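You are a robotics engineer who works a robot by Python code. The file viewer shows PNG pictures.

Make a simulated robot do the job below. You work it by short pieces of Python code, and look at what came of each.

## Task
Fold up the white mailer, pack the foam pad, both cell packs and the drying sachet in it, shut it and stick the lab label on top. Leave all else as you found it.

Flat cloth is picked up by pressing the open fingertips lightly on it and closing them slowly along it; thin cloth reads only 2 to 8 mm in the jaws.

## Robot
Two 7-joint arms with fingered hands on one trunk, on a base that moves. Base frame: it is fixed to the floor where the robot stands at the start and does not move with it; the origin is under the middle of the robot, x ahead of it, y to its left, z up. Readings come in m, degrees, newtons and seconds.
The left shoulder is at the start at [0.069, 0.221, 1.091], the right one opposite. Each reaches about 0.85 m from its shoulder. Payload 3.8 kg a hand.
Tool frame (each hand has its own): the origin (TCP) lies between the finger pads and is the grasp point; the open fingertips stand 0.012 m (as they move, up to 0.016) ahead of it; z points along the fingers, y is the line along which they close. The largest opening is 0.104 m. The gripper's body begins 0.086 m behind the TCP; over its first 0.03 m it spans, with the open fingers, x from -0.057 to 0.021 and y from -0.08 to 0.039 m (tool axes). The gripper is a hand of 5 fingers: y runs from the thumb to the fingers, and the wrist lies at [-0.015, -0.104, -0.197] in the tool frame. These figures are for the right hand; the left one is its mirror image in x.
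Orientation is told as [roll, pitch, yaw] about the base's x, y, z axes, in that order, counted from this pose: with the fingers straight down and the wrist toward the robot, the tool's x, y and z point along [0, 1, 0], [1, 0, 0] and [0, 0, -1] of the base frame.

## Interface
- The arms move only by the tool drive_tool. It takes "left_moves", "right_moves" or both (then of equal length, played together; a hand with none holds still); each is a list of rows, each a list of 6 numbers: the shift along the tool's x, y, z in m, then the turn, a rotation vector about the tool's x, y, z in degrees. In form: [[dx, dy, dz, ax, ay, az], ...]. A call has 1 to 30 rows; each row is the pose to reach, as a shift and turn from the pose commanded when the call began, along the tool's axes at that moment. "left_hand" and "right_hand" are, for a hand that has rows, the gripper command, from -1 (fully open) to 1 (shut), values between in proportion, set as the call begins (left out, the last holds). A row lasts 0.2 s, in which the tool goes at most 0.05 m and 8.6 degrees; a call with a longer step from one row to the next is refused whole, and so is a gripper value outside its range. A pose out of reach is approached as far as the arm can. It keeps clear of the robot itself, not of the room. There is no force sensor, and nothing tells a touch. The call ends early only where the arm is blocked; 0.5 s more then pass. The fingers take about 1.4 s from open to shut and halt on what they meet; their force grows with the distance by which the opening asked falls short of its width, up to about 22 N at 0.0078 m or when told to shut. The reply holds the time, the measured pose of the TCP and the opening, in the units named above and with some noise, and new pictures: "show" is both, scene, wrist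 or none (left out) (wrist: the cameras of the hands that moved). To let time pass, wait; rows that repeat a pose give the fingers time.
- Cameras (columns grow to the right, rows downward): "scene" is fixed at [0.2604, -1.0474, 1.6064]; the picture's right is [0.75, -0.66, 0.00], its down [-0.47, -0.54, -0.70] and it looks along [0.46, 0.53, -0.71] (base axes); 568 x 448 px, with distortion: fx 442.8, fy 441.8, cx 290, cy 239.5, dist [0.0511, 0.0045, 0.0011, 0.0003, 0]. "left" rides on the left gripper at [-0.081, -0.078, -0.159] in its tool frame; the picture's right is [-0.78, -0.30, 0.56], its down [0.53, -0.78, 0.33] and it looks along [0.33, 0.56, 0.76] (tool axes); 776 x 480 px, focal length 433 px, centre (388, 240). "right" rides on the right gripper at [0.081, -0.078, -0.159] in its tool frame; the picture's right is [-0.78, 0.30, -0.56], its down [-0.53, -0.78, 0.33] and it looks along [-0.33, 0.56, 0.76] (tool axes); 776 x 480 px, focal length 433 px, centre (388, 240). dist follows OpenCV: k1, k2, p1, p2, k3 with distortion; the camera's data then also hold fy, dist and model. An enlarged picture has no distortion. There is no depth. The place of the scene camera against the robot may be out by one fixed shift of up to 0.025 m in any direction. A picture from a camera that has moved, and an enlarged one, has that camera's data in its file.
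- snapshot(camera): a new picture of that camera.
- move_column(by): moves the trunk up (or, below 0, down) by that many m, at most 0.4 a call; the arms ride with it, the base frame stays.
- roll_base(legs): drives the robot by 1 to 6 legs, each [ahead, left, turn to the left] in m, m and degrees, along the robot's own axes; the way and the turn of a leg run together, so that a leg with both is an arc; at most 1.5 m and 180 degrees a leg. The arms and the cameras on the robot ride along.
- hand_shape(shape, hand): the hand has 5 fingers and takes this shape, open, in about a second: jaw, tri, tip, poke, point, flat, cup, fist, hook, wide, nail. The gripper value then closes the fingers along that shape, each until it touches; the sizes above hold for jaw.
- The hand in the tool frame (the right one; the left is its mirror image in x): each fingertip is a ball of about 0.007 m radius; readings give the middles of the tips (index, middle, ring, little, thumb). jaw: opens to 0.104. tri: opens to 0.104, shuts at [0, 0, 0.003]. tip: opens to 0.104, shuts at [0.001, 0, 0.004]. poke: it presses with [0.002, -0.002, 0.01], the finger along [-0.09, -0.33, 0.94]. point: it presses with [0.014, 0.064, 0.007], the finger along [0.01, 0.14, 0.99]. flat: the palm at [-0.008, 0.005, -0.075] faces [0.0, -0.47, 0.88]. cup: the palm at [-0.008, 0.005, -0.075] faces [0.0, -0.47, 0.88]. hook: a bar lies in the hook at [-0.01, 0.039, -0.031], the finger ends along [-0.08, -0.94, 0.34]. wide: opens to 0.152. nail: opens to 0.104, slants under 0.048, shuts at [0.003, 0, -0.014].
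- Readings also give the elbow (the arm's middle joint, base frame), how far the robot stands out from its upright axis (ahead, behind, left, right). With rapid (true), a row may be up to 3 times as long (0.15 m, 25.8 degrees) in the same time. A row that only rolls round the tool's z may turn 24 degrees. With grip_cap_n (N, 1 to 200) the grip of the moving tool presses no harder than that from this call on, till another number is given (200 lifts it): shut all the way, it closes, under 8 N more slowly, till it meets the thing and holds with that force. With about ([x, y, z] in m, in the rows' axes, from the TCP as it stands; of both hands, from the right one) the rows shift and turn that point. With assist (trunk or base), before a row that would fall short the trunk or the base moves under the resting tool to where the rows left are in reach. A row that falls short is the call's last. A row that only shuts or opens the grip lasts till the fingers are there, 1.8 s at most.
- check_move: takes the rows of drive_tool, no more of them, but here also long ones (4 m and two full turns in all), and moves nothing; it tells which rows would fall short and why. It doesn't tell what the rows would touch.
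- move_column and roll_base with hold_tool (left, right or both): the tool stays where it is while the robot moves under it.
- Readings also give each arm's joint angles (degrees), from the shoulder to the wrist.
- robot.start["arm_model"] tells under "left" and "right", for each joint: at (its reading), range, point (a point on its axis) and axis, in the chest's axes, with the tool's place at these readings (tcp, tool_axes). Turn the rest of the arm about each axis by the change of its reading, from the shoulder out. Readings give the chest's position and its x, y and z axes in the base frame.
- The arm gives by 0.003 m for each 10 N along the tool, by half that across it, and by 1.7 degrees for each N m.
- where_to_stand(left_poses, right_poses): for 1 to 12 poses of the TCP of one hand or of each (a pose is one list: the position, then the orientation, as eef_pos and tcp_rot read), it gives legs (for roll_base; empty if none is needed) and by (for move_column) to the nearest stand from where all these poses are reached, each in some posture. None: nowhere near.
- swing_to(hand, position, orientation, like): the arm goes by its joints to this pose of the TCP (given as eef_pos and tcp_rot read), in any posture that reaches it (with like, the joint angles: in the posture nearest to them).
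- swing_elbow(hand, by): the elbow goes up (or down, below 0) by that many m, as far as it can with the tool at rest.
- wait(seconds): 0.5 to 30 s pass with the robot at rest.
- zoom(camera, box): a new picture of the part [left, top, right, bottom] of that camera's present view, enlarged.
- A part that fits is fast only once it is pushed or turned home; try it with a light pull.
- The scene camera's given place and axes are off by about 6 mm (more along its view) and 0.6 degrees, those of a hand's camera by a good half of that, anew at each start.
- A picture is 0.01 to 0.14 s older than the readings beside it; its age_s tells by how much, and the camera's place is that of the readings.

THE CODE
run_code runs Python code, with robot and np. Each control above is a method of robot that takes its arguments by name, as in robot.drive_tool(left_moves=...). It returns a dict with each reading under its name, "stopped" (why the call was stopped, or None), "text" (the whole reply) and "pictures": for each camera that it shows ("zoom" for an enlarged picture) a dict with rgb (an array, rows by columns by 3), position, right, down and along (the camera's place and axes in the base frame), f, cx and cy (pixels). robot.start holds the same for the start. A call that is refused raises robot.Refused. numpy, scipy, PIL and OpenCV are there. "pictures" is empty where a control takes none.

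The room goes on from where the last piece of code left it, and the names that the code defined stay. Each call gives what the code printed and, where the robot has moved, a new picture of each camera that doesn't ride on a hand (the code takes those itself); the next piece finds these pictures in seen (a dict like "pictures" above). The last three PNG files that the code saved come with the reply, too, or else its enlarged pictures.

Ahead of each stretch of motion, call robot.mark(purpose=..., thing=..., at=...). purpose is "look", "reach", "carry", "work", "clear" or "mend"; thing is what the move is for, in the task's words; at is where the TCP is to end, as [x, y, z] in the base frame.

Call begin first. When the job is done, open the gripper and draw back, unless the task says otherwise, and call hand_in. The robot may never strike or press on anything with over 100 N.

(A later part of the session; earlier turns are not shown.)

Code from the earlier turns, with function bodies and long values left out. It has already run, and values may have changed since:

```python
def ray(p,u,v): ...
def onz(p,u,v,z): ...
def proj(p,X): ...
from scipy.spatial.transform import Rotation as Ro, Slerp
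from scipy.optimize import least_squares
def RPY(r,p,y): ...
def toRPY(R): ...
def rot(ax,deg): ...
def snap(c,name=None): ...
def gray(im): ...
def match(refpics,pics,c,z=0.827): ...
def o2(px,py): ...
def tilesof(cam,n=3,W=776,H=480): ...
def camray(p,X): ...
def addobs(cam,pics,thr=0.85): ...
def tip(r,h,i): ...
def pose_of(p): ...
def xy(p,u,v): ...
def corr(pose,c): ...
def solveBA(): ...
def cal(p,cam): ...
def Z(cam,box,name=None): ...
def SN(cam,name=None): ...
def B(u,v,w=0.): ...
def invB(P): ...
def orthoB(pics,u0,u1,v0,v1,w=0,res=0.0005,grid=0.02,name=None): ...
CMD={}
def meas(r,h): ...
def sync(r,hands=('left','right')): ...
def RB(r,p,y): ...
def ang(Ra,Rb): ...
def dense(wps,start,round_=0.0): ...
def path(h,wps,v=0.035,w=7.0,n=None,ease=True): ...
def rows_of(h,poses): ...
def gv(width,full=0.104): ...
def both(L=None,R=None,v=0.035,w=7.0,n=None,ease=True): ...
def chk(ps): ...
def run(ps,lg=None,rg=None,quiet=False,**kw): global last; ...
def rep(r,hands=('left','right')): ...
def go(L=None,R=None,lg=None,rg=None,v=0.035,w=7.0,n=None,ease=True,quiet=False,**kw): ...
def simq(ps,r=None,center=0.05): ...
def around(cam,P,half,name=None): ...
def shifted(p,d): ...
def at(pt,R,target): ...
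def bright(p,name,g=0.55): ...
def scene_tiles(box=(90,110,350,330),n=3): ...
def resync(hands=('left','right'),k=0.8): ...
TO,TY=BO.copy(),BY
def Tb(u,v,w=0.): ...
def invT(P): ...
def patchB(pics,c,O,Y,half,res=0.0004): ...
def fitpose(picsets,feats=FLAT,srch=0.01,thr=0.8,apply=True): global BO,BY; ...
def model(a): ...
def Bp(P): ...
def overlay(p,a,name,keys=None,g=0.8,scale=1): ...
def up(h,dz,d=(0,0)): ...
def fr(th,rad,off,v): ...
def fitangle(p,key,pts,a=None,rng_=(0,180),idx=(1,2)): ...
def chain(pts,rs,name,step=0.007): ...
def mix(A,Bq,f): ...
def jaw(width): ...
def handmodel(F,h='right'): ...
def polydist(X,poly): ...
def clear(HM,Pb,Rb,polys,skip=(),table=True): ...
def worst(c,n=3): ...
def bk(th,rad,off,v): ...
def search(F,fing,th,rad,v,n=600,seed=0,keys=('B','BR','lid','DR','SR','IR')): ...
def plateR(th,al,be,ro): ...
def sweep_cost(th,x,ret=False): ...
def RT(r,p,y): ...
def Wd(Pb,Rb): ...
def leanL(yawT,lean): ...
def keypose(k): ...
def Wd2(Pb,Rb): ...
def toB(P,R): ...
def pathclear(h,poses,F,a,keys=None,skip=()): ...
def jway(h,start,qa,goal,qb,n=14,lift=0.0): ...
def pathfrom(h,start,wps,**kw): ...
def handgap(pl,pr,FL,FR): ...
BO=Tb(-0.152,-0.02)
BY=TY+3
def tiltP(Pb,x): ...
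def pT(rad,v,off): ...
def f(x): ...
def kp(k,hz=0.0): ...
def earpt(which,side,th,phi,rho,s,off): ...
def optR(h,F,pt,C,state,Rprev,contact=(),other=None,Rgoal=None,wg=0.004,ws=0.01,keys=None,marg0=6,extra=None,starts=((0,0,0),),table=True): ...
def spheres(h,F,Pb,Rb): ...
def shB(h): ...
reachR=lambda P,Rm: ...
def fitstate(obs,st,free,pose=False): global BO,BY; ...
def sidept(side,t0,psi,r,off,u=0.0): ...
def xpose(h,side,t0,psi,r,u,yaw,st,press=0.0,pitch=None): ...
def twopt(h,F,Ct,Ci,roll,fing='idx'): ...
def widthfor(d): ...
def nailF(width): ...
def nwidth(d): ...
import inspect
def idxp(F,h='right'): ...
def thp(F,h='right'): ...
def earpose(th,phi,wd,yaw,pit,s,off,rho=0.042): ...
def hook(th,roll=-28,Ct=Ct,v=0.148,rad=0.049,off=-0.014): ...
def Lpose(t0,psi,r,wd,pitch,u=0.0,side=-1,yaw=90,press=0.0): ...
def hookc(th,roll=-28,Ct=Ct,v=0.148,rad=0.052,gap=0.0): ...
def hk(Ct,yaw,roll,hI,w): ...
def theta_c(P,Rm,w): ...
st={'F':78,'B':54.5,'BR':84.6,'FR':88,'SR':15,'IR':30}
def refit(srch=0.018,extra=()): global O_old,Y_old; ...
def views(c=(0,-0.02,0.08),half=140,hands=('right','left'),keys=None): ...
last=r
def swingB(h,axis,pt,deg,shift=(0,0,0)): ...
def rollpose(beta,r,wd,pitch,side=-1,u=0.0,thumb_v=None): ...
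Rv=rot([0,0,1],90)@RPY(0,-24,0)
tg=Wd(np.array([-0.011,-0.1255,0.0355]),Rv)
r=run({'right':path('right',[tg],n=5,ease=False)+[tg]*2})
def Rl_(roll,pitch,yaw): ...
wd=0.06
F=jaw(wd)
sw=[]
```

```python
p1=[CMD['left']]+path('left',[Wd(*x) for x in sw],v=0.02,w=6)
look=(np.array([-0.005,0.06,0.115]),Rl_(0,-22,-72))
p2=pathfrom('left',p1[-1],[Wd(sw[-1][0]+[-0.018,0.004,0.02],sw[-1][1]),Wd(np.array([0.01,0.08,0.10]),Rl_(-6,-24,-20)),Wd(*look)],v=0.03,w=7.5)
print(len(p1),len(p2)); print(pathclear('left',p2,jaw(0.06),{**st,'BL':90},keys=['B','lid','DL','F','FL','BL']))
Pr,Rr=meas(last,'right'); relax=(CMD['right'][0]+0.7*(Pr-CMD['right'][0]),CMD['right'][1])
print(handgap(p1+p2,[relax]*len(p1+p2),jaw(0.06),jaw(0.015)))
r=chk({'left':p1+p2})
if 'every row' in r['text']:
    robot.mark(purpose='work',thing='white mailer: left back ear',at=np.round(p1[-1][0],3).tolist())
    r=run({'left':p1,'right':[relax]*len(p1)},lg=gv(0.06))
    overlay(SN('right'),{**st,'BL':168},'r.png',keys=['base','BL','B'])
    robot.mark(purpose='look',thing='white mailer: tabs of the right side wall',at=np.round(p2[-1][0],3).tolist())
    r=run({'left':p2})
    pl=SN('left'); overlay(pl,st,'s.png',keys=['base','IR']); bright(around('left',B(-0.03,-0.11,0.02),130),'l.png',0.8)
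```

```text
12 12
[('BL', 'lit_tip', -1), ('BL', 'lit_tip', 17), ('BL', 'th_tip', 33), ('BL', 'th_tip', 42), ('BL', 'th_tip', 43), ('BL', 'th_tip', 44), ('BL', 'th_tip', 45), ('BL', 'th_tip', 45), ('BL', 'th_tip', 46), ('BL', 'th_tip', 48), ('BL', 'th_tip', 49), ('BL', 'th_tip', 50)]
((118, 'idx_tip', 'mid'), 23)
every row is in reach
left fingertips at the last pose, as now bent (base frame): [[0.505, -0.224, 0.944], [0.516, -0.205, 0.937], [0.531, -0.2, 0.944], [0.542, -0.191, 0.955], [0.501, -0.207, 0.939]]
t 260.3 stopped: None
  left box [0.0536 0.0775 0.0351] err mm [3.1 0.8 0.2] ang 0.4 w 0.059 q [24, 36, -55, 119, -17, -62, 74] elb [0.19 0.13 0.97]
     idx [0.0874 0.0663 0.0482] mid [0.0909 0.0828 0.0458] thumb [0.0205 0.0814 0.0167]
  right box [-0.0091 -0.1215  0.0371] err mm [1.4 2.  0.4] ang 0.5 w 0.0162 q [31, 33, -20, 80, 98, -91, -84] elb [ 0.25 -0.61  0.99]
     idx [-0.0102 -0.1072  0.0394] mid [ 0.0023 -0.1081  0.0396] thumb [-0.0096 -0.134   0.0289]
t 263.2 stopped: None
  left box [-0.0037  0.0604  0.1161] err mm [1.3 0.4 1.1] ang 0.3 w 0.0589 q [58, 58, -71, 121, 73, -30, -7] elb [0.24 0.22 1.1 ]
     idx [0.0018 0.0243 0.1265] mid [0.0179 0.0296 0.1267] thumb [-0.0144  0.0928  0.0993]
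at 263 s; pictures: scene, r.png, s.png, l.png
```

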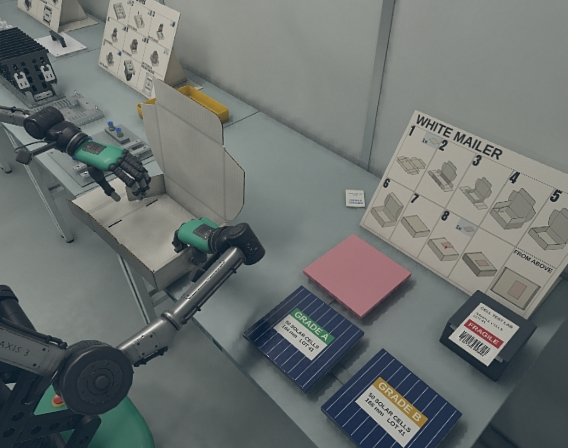

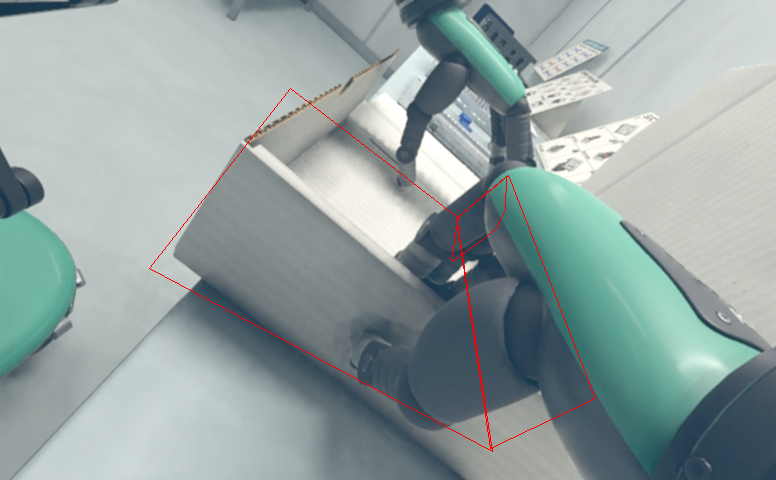

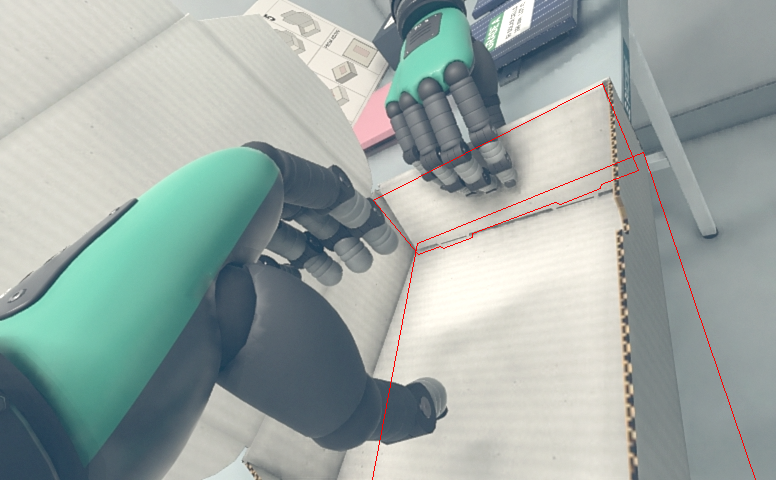

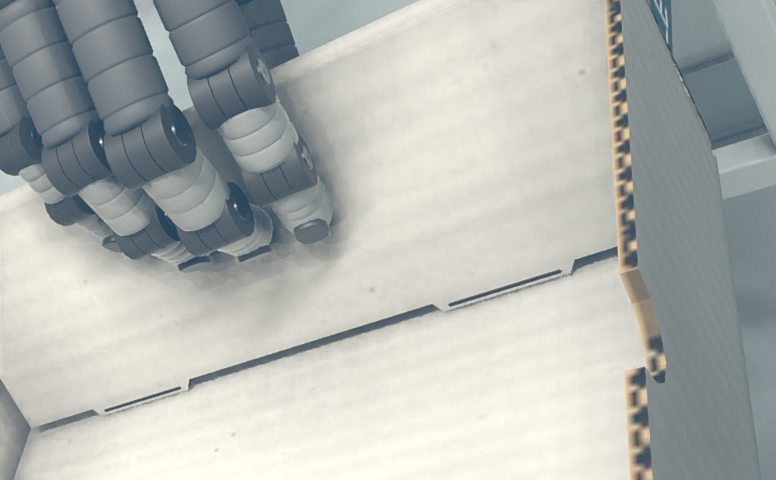

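```python
BY-=11.0; BO=BO+rot([0,0,1],BY)@np.array([0.026,0.002,0])
ps_=around('scene',B(0,0,0.05),120); overlay(ps_,{**st,'BL':90},'s.png',scale=1.6)
pl=SN('left'); overlay(pl,{**st,'BL':90},'r.png',scale=1.4)
zl=around('left',B(-0.055,-0.11,0.004),45); bright(zl,'l.png',0.9)
```

```text
at 263 s; pictures: s.png, r.png, l.png
```

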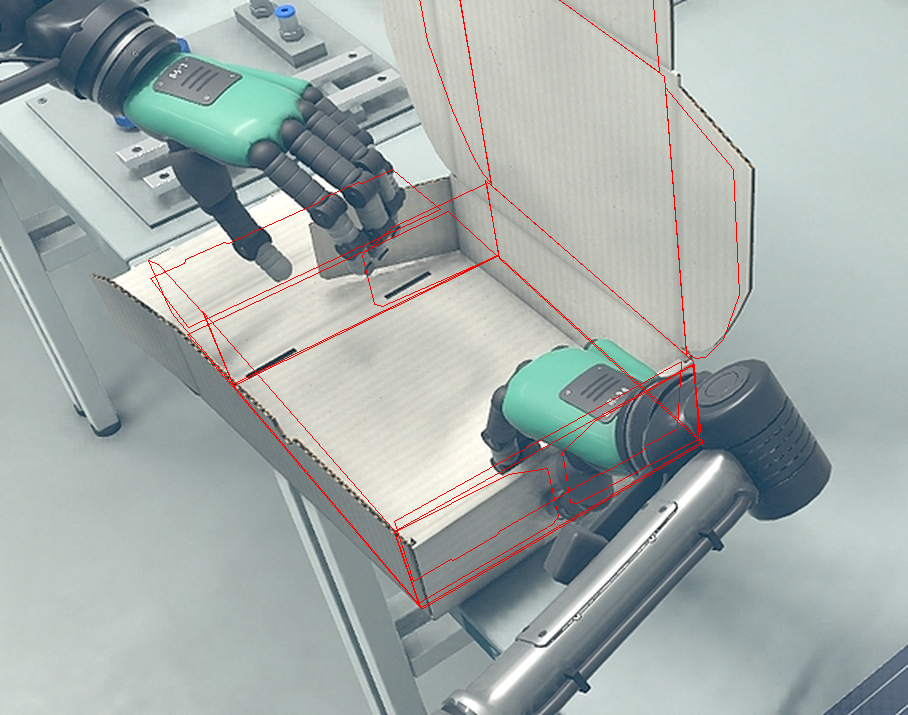

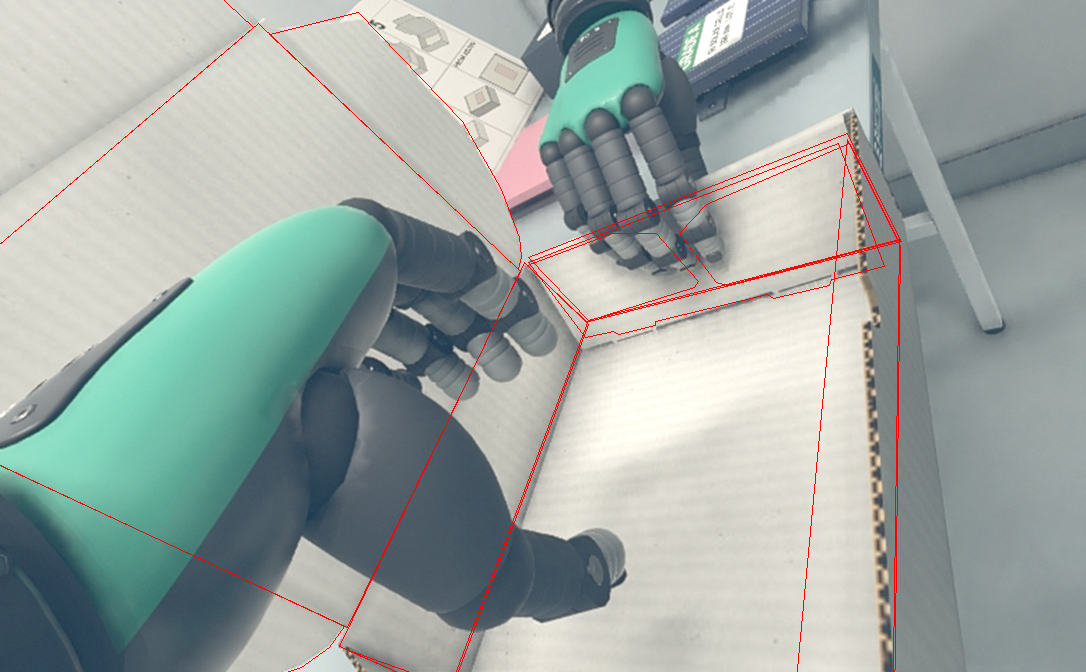

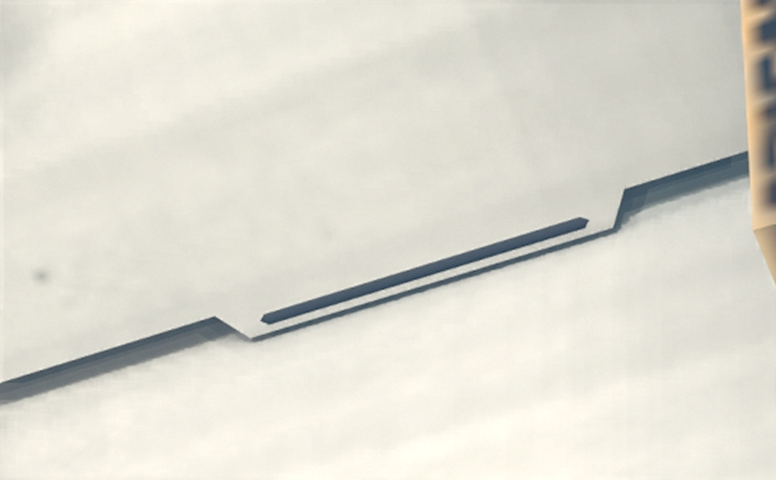

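```python
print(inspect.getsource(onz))
def px(p,x,y,s=1.0): return ((x+0.5)/s-0.5,(y+0.5)/s-0.5)
def fitpts(obs,apply=True):
    global BO,BY
    O,Y=BO.copy(),BY
    def f(x):
        O2=O+rot([0,0,1],Y)@np.array([x[0],x[1],0])/1000; out=[]
        for p,uv,X in obs:
            Xw=O2+rot([0,0,1],Y+x[2])@np.array(X); out+=list((proj(p,Xw)[0]-np.array(uv))/p['f']*np.linalg.norm(p['position']-Xw)*1000)
        return np.array(out)
    s_=least_squares(f,[0,0,0],loss='soft_l1'); print('change',np.round(s_.x,1),'res',np.round(s_.fun,1))
    if apply: BO=O+rot([0,0,1],Y)@np.array([s_.x[0],s_.x[1],0])/1000; BY=Y+s_.x[2]
    print('table frame',invT(BO),round(BY-TY,2))
obs=[(ps_,px(ps_,246,376,1.6),(-0.0717,0.119,0)),(ps_,px(ps_,296,350,1.6),(-0.036,0.119,0)),(ps_,px(ps_,385,297,1.6),(0.036,0.119,0)),(ps_,px(ps_,430,272,1.6),(0.0717,0.119,0)),
     (ps_,px(ps_,433,617,1.6),(-0.102,-0.1265,-0.002)),(ps_,px(ps_,413,546,1.6),(-0.102,-0.1265,0.068))]
fitpts(obs)
ps_=around('scene',B(0,0,0.05),120); overlay(ps_,{**st,'BL':75,'F':88},'s.png',scale=1.6)
pl=SN('left'); overlay(pl,{**st,'BL':75,'F':88},'r.png',scale=1.4)
for q in [(252,341),(615,231)]: print('tab foot',np.round(invB(onz(zl,q,BO[2])),4))
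overlay(SN('right'),{**st,'BL':75,'F':88},'l.png',scale=1.4)
```

```text
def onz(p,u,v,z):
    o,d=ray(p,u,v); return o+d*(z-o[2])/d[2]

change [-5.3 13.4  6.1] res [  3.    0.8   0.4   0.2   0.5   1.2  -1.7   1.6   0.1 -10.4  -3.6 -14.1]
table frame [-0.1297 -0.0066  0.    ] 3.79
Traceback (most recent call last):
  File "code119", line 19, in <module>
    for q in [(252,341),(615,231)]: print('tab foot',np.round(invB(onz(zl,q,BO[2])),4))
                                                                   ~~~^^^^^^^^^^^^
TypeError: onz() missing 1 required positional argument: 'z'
at 263 s; pictures: s.png, r.png
```

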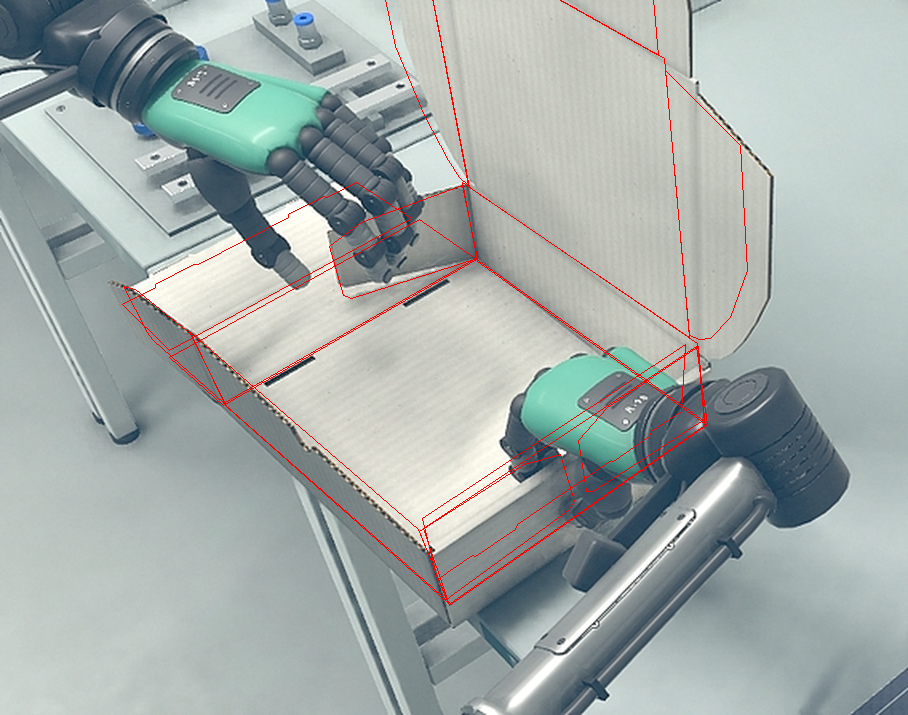

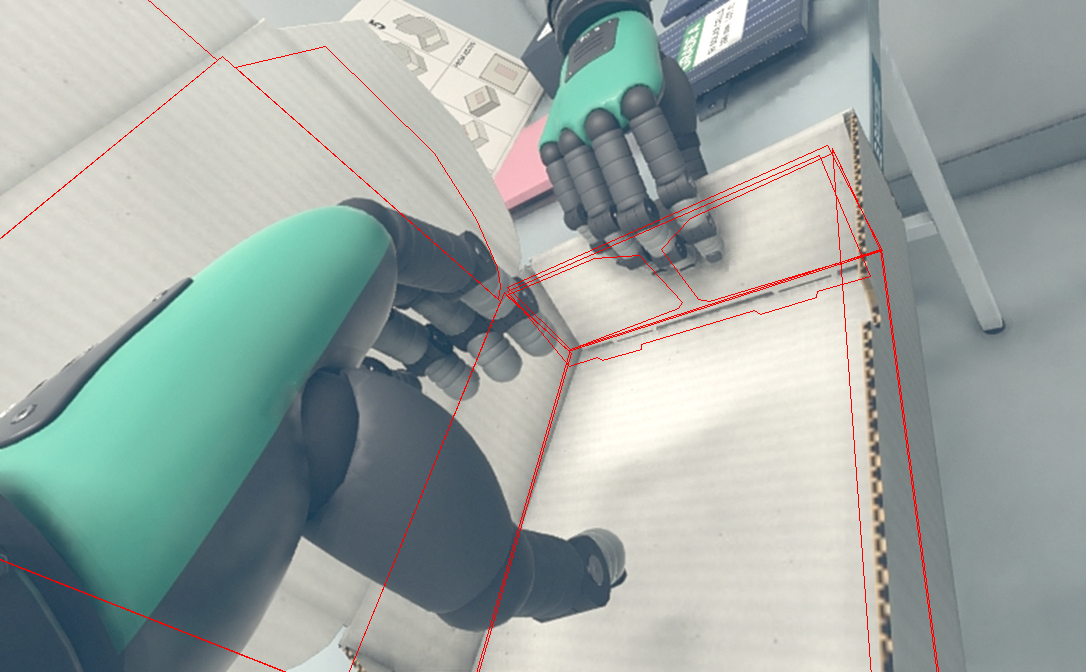

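```python
obs+=[(pl,px(pl,851,111,1.4),(-0.1015,-0.124,0.068)),(pl,px(pl,528,262,1.4),(0.103,-0.124,0.068))]
def fit4(obs):
    O,Y=BO.copy(),BY; piv=np.array([0,-0.1265,-0.003])
    def T(x,X): return O+rot([0,0,1],Y)@np.array([x[0],x[1],0])/1000+rot([0,0,1],Y+x[2])@(piv+rot([1,0,0],x[3])@(np.array(X)-piv))
    def f(x):
        out=[]
        for p,uv,X in obs:
            Xw=T(x,X); out+=list((proj(p,Xw)[0]-np.array(uv))/p['f']*np.linalg.norm(p['position']-Xw)*1000)
        return np.array(out)
    s_=least_squares(f,[0,0,0,0],loss='soft_l1'); print('change',np.round(s_.x,1),'res',np.round(s_.fun,1)); return s_.x,O+rot([0,0,1],Y)@np.array([s_.x[0],s_.x[1],0])/1000,Y+s_.x[2]
x,O2,Y2=fit4(obs); BO,BY=O2,Y2; print('table frame',invT(BO),round(BY-TY,2))
piv=np.array([0,-0.1265,-0.003])
for q in [(252,341),(615,231)]:
    o,d=ray(zl,*q); ob=piv+rot([1,0,0],-x[3])@(invB(o)-piv); db=rot([1,0,0],-x[3])@rot([0,0,1],-BY)@d; print('tab foot',np.round(ob-db*ob[2]/db[2],4))
rep(last,['left','right']) if 'right_eef_pos' in last else None
print(np.round(toRPY(toB(*meas(last,'right'))[1]),1))
```

```text
change [ -8.7 -15.7  -0.8   3.7] res [ 0.4  0.1 -1.2 -0.7  0.8  0.  -0.4  0.4 -0.   4.  -1.1  2.4 -1.3  1.4 -1.2 -0.4]
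table frame [-0.1373 -0.0228  0.    ] 2.97
tab foot [-0.0396 -0.0975  0.    ]
tab foot [-0.0705 -0.0976  0.    ]
t 263.2 stopped: None
  left box [-0.0232  0.062   0.1161] err mm [1.3 0.5 1.1] ang 0.3 w 0.0589 q [58, 58, -71, 121, 73, -30, -7] elb [0.24 0.22 1.1 ]
     idx [-0.0142  0.0267  0.1265] mid [0.0013 0.0336 0.1267] thumb [-0.0371  0.0932  0.0993]
  right box [-0.0102 -0.1199  0.0382] err mm [1.4 1.7 1.5] ang 0.5 w 0.0151 q [31, 33, -20, 79, 98, -91, -84] elb [ 0.25 -0.61  0.99]
     idx [-0.0177 -0.1072  0.0396] mid [-0.0002 -0.1055  0.0406] thumb [-0.0085 -0.1337  0.0297]
[ -0.2 -23.7  95.5]
at 263 s; pictures: none, as the robot has not moved
```

```python
resync(['right'],1.0)
Rv=rot([0,0,1],90)@RPY(0,0,0)
low=Wd(np.array([-0.011,-0.1155,0.017]),Rv)
p1=[CMD['right']]+path('right',[Wd(np.array([-0.011,-0.117,0.03]),rot([0,0,1],91)@RPY(0,-7,0)),low],n=6)
robot.mark(purpose='work',thing='white mailer: tabs of the right side wall',at=np.round(low[0],3).tolist())
r=run({'right':p1},rg=gv(0.038)); print(r['right_fingertips'])
refit(); st.update(BL=75,F=88,IR=160)
pl=SN('left'); overlay(pl,st,'r.png',scale=1.4,keys=['base','SR','IR','F']); overlay(around('scene',B(0,0,0.05),120),st,'s.png',scale=1.6)
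zl=around('left',B(-0.03,-0.11,0.02),110); bright(zl,'l.png',0.9)
```

```text
t 265.9 stopped: None
  right box [-0.0139 -0.1162  0.0171] err mm [-2.9 -0.7  0.1] ang 0.3 w 0.0362 q [33, 36, -29, 93, 78, -86, -65] elb [ 0.26 -0.62  1.  ]
     idx [-0.0189 -0.0904  0.0131] mid [-0.0033 -0.0918  0.0131] thumb [-0.014  -0.144   0.0133]
[[0.0051, 0.0258, 0.004], [-0.0105, 0.0244, 0.0041], [-0.0268, 0.0277, -0.0002], [-0.0433, 0.027, -0.012], [0.0, -0.0278, 0.0038]]
4 matches; resid mm [('s', 0.2, 0.0), ('s', -0.2, -0.0), ('s', 0.2, 0.0), ('s', -1.4, -0.0)]
box in table frame [-0.1358 -0.0321  0.    ] yaw 3.42
moved [ 0.0009 -0.0094  0.    ] 0.45
at 266 s; pictures: scene, r.png, s.png, l.png
```

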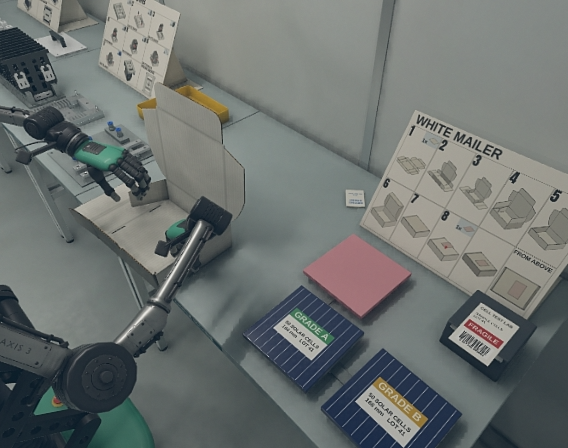

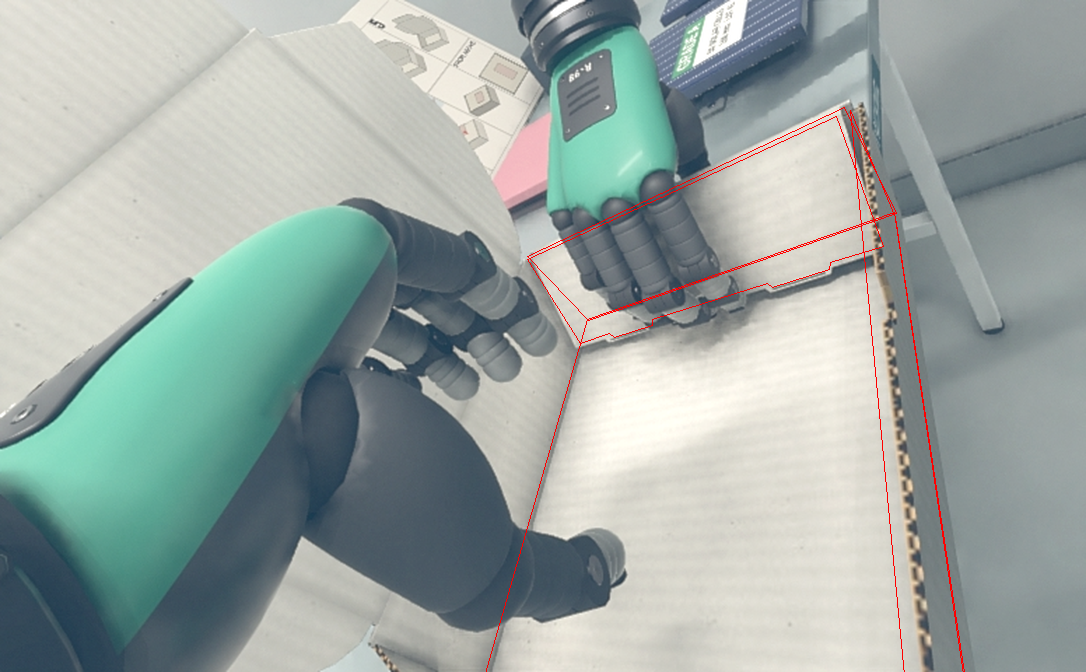

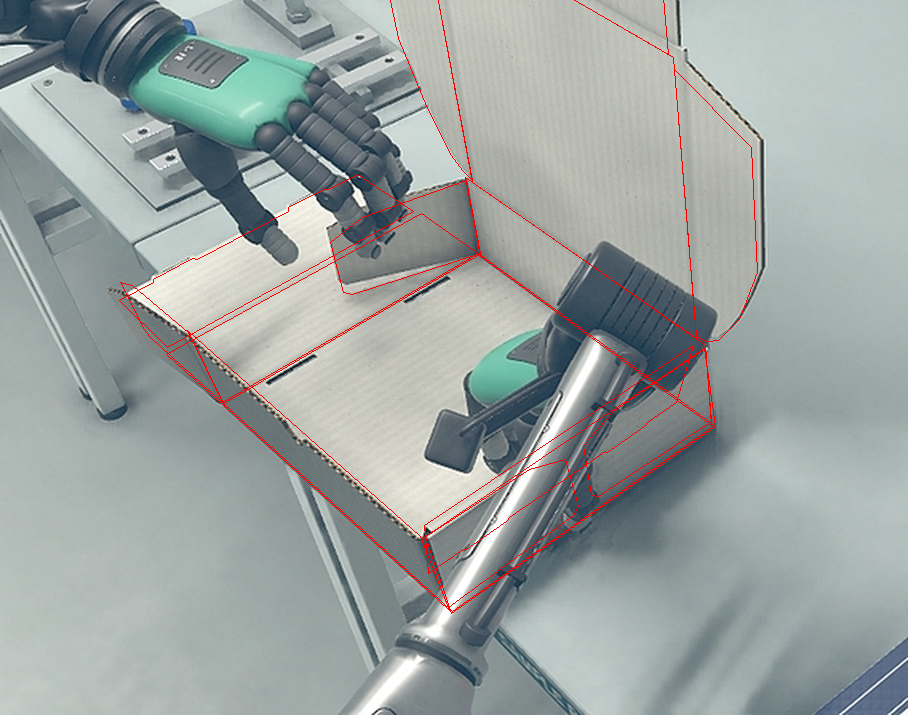

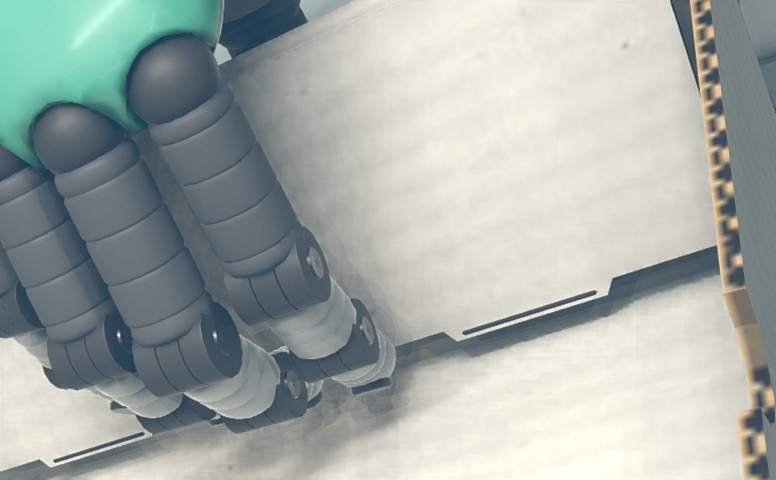

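```python
Pc,Rc=toB(*CMD['right']); print(np.round(Pc,4))
tg=Wd(np.array([Pc[0],-0.119,0.0185]),rot([0,0,1],90)@RPY(0,-2,0))
r=run({'right':path('right',[tg],n=4,ease=False)+[tg]*5},rg=1); print(r['right_fingertips'])
refit()
pl=SN('left'); overlay(pl,{**st,'IR':180},'r.png',scale=1.4,keys=['base','SR','IR','F'])
zl=around('left',B(-0.03,-0.11,0.02),110); bright(zl,'l.png',0.9)
bright(around('right',B(-0.09,-0.12,0.06),70),'s.png',0.8)
```

```text
[-0.0128 -0.106   0.017 ]
t 268.2 stopped: None
  right box [-0.0143 -0.1197  0.0177] err mm [-1.5 -0.7 -0.8] ang 0.3 w 0.0157 q [32, 37, -28, 91, 81, -86, -69] elb [ 0.26 -0.62  1.  ]
     idx [-0.0198 -0.108   0.0146] mid [-0.0031 -0.1088  0.0167] thumb [-0.0147 -0.1278  0.0177]
[[0.0054, 0.0116, 0.0036], [-0.0113, 0.0108, 0.0015], [-0.0268, 0.0121, 0.0], [-0.0428, 0.0109, -0.0124], [0.0004, -0.0081, -0.0003]]
4 matches; resid mm [('s', 0.0, -0.0), ('s', 0.0, 0.0), ('s', 0.4, -0.0), ('s', -0.8, 0.0)]
box in table frame [-0.1326 -0.0272  0.    ] yaw 1.89
moved [0.0034 0.0048 0.    ] -1.53
at 268 s; pictures: scene, r.png, l.png, s.png
```

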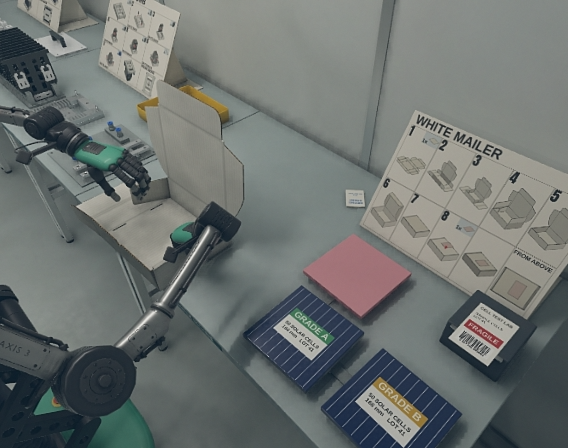

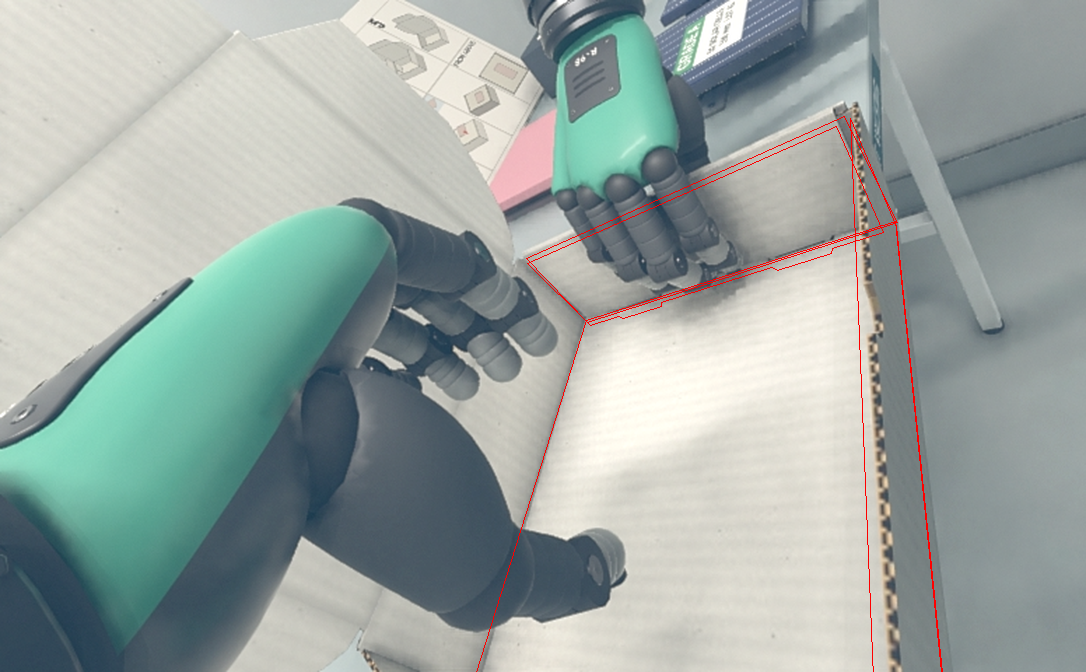

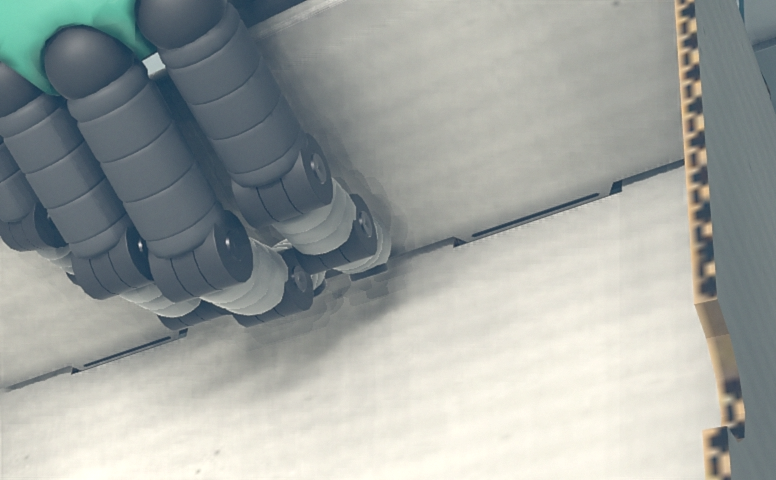

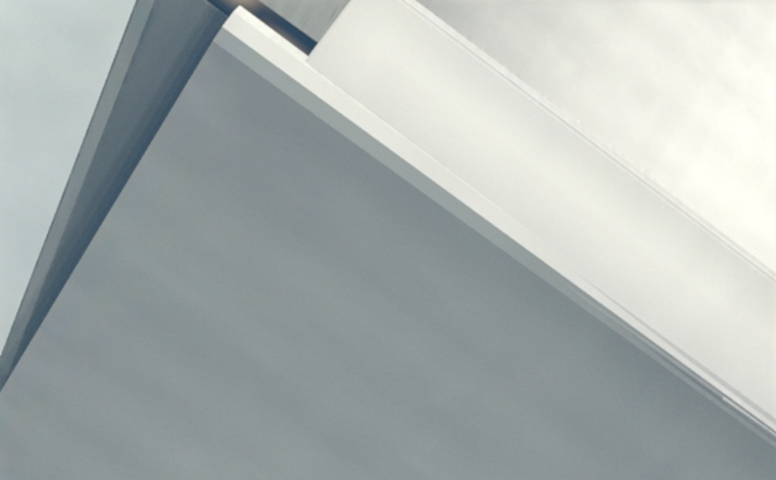

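```python
z0=around('left',B(-0.055,-0.118,0.002),45)
P0,R0=CMD['right']; tg=(P0+[0,0,-0.0065],R0@Ro.from_rotvec([0,0,0]).as_matrix())
Pb,Rb=toB(*tg); tg=Wd(Pb,rot([1,0,0],-4)@Rb); print(np.round(toRPY(toB(*tg)[1]),1))
r=run({'right':path('right',[tg],n=3,ease=False)+[tg]*1}); print(r['right_fingertips']); print(r['text'][:200])
z1=around('left',B(-0.055,-0.118,0.002),45); z2=around('left',B(0.055,-0.118,0.002),45)
bright(z0,'r.png',0.9); bright(z1,'l.png',0.9); bright(z2,'s.png',0.9)
```

```text
[ 0.1  2.  91.5]
t 269.4 stopped: None
  right box [-0.0139 -0.1257  0.013 ] err mm [-0.8 -1.6  1. ] ang 0.3 w 0.0096 q [34, 37, -30, 92, 77, -86, -66] elb [ 0.26 -0.62  1.  ]
     idx [-0.0187 -0.1158  0.0093] mid [-0.0039 -0.1157  0.0095] thumb [-0.0134 -0.1338  0.0113]
[[0.0045, 0.0101, 0.0034], [-0.0103, 0.0098, 0.0032], [-0.027, 0.0118, -0.0021], [-0.042, 0.0101, -0.0129], [-0.0002, -0.0081, 0.002]]
time: 269.4
left_eef_pos: [0.5027, -0.2056, 0.9405]
left_tcp_rot: [-0.2, -22.3, -61.1]
left_width: 0.0589
left_shape: jaw
left_fingertips: [[-0.006, 0.0372, 0.0041], [0.011, 0.0373, 0.0038], [0.0281,
at 269 s; pictures: scene, r.png, l.png, s.png
```

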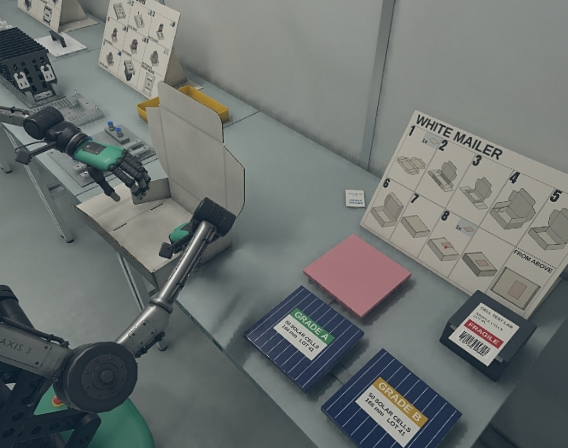

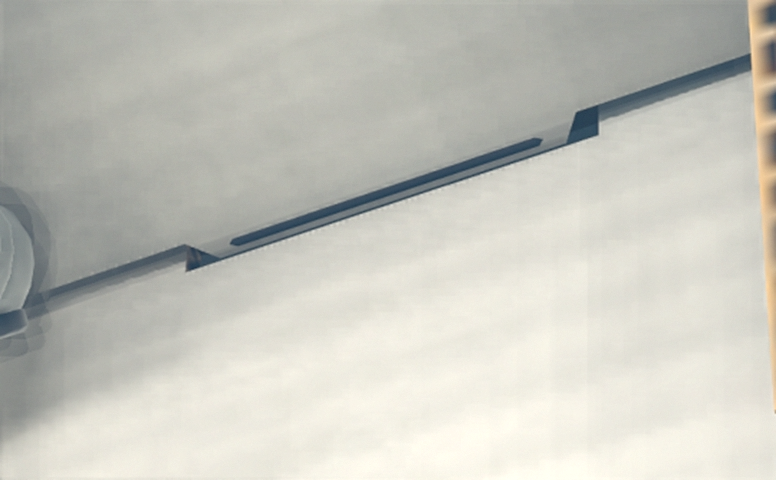

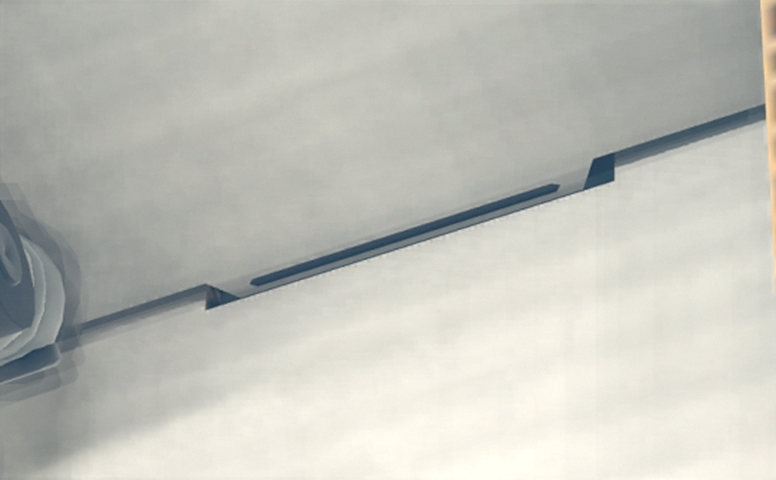

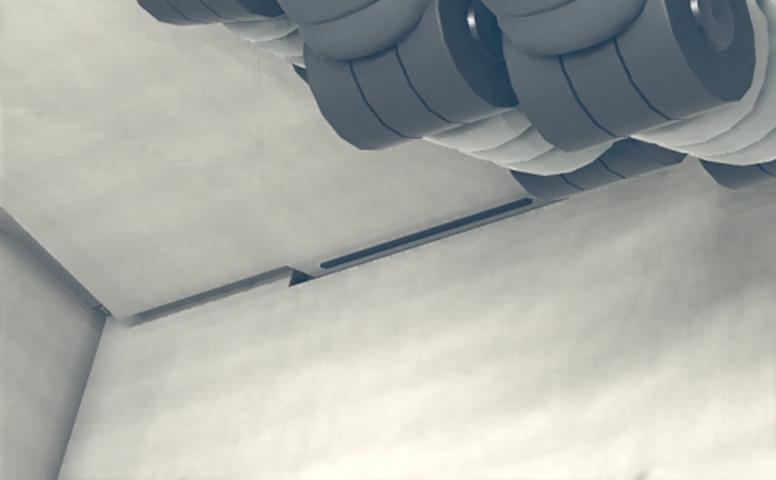

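```python
refit(); resync(['right'],1.0)
Pc,Rc=toB(*CMD['right']); print(np.round(Pc,4))
Rv=rot([0,0,1],90)@RPY(0,0,0)
top=Wd(np.array([-0.006,-0.1215,0.094]),Rv)
p1=[CMD['right']]+path('right',[Wd(np.array([Pc[0],Pc[1],0.05]),Rv),top],n=4)
r=run({'right':p1},rg=gv(0.026)); refit()
z1=around('left',B(-0.0,-0.118,0.02),130); bright(z1,'l.png',0.9); overlay(SN('right'),{**st,'IR':180},'r.png',keys=['base','SR','IR','F'])
overlay(around('left',B(-0.0,-0.118,0.04),160),{**st,'IR':180},'s.png',keys=['SR','IR'])
```

```text
4 matches; resid mm [('s', 0.1, -0.0), ('s', 0.1, 0.0), ('s', 0.1, -0.0), ('s', -0.3, 0.0)]
box in table frame [-0.1315 -0.0277  0.    ] yaw 2.02
moved [ 0.0011 -0.0005  0.    ] 0.13
[-0.0152 -0.1251  0.013 ]
t 271.6 stopped: None
  right box [-0.0077 -0.1194  0.0939] err mm [-1.7  2.1 -0.1] ang 0.3 w 0.0273 q [40, 37, -27, 96, 81, -93, -58] elb [ 0.28 -0.62  1.02]
     idx [-0.0142 -0.0995  0.0898] mid [ 0.0034 -0.0989  0.0897] thumb [-0.0069 -0.1388  0.0916]
3 matches; resid mm [('s', 0.6, -0.0), ('s', -0.2, 0.0), ('s', -0.2, 0.0)]
box in table frame [-0.1314 -0.0277  0.    ] yaw 2.02
moved [ 0.0001 -0.      0.    ] -0.0
at 272 s; pictures: scene, l.png, r.png, s.png
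```

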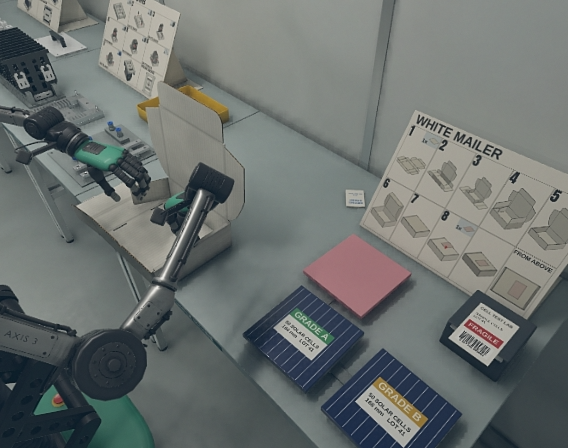

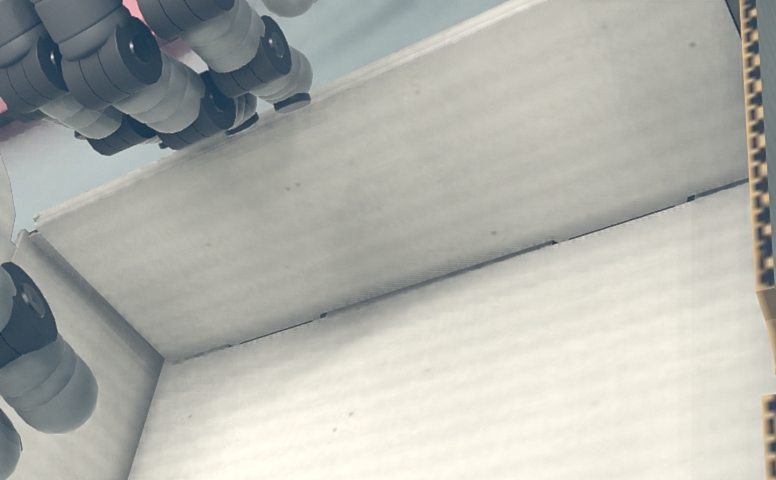

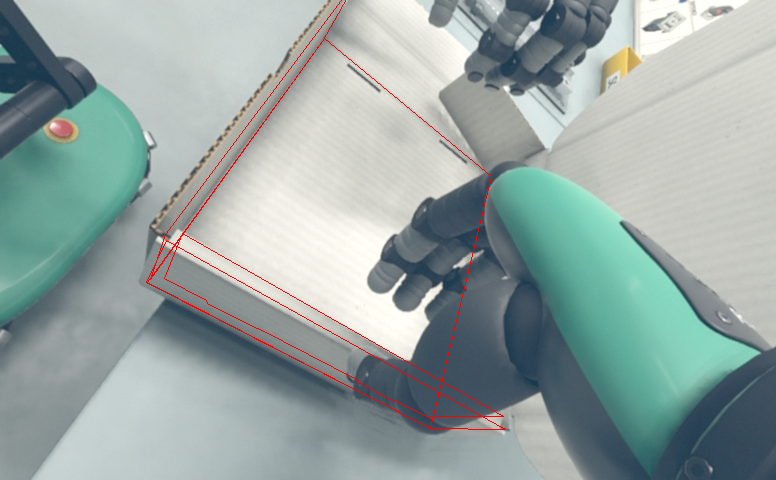

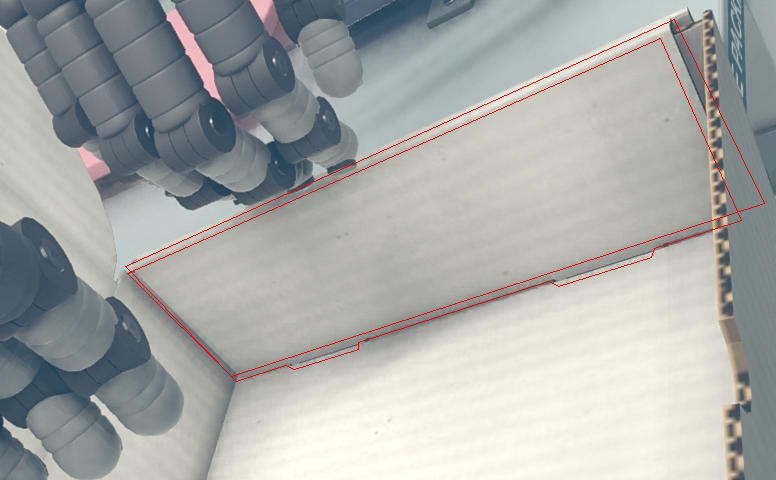

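```python
z0=around('left',B(-0.055,-0.118,0.002),45)
dn=[Wd(np.array([-0.005,-0.1245,w_]),Rv) for w_ in(0.090,0.086,0.081,0.077,0.074,0.073,0.073)]
robot.mark(purpose='work',thing='white mailer: top of the right side wall',at=np.round(dn[-1][0],3).tolist())
r=run({'right':dn},rg=1); print(r['right_fingertips']); print(r['text'][:120])
z1=around('left',B(-0.055,-0.118,0.002),45); z2=around('left',B(0.0,-0.118,0.045),130)
bright(z0,'r.png',0.9); bright(z1,'l.png',0.9); bright(z2,'s.png',0.9)
```

```text
t 273.6 stopped: None
  right box [-0.0043 -0.1233  0.0752] err mm [0.7 1.2 2.2] ang 0.2 w 0.0002 q [38, 37, -27, 94, 81, -91, -61] elb [ 0.27 -0.63  1.01]
     idx [-0.0098 -0.1182  0.0717] mid [ 0.0066 -0.1175  0.0708] thumb [-0.0044 -0.1324  0.0716]
[[0.0056, 0.0051, 0.0035], [-0.0108, 0.0058, 0.0044], [-0.0279, 0.0026, -0.0003], [-0.0428, 0.0023, -0.0112], [0.0001, -0.0091, 0.0036]]
time: 273.6
left_eef_pos: [0.5027, -0.2058, 0.9401]
left_tcp_rot: [-0.2, -22.4, -61.1]
left_width: 0.0589
left_shape: ja
at 274 s; pictures: scene, r.png, l.png, s.png
```

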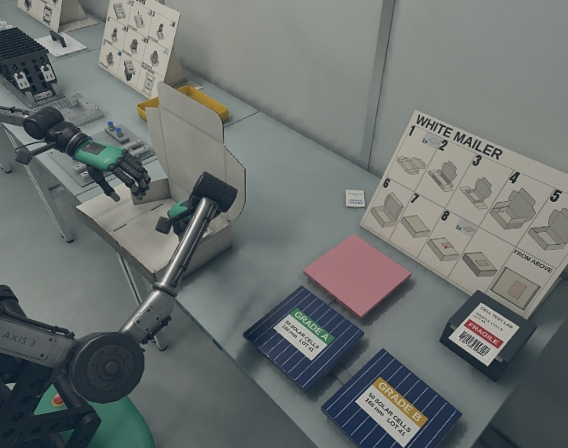

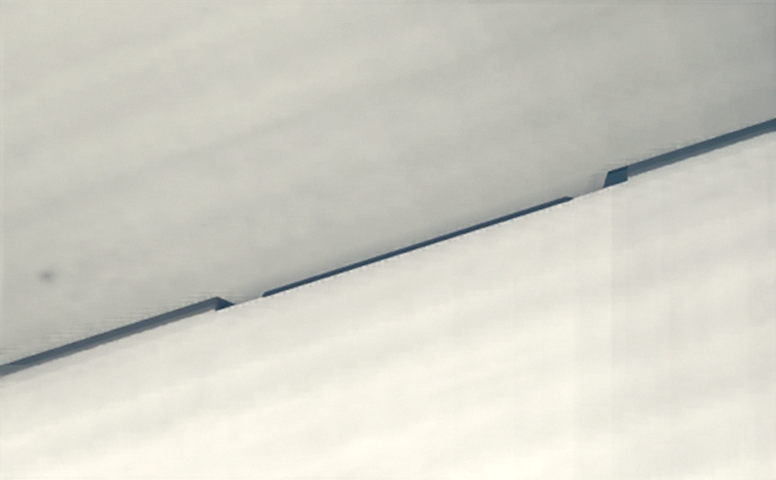

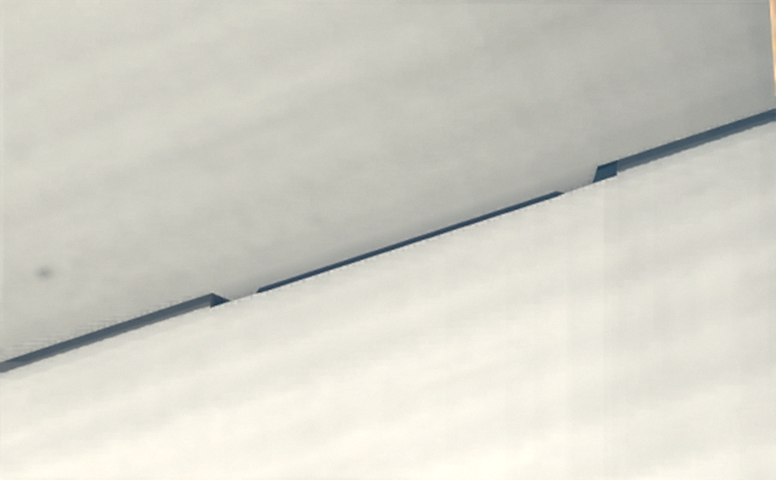

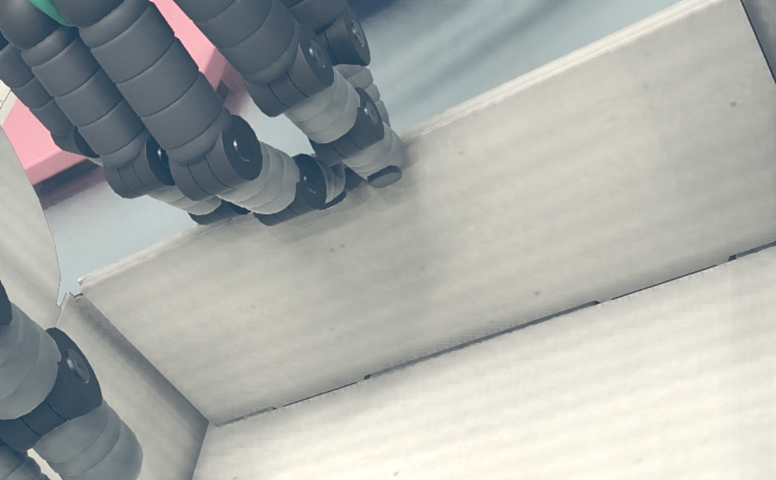

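```python
dn=[Wd(np.array([-0.005,-0.1255,w_]),Rv) for w_ in(0.070,0.067,0.066,0.066)]
r=run({'right':dn}); print(r['right_fingertips']); print(r['text'][:120])
z1=around('left',B(-0.055,-0.118,0.002),45); z2=around('left',B(0.0,-0.118,0.045),130)
bright(around('right',B(-0.05,-0.12,0.065),130),'r.png',0.9); bright(z1,'l.png',0.9); bright(z2,'s.png',0.9)
```

```text
t 274.5 stopped: None
  right box [-0.0042 -0.1234  0.0747] err mm [0.8 2.1 8.7] ang 0.4 w 0.0002 q [38, 37, -27, 94, 81, -91, -61] elb [ 0.27 -0.63  1.01]
     idx [-0.01   -0.1196  0.0698] mid [ 0.0067 -0.1176  0.0704] thumb [-0.0036 -0.1307  0.0729]
[[0.0059, 0.0038, 0.0049], [-0.0108, 0.0058, 0.0044], [-0.0279, 0.0026, -0.0003], [-0.0431, 0.0008, -0.012], [-0.0006, -0.0073, 0.0018]]
time: 274.5
left_eef_pos: [0.5009, -0.2064, 0.9422]
left_tcp_rot: [-0.2, -22.4, -61.1]
left_width: 0.0589
left_shape: ja
at 275 s; pictures: scene, r.png, l.png, s.png
```

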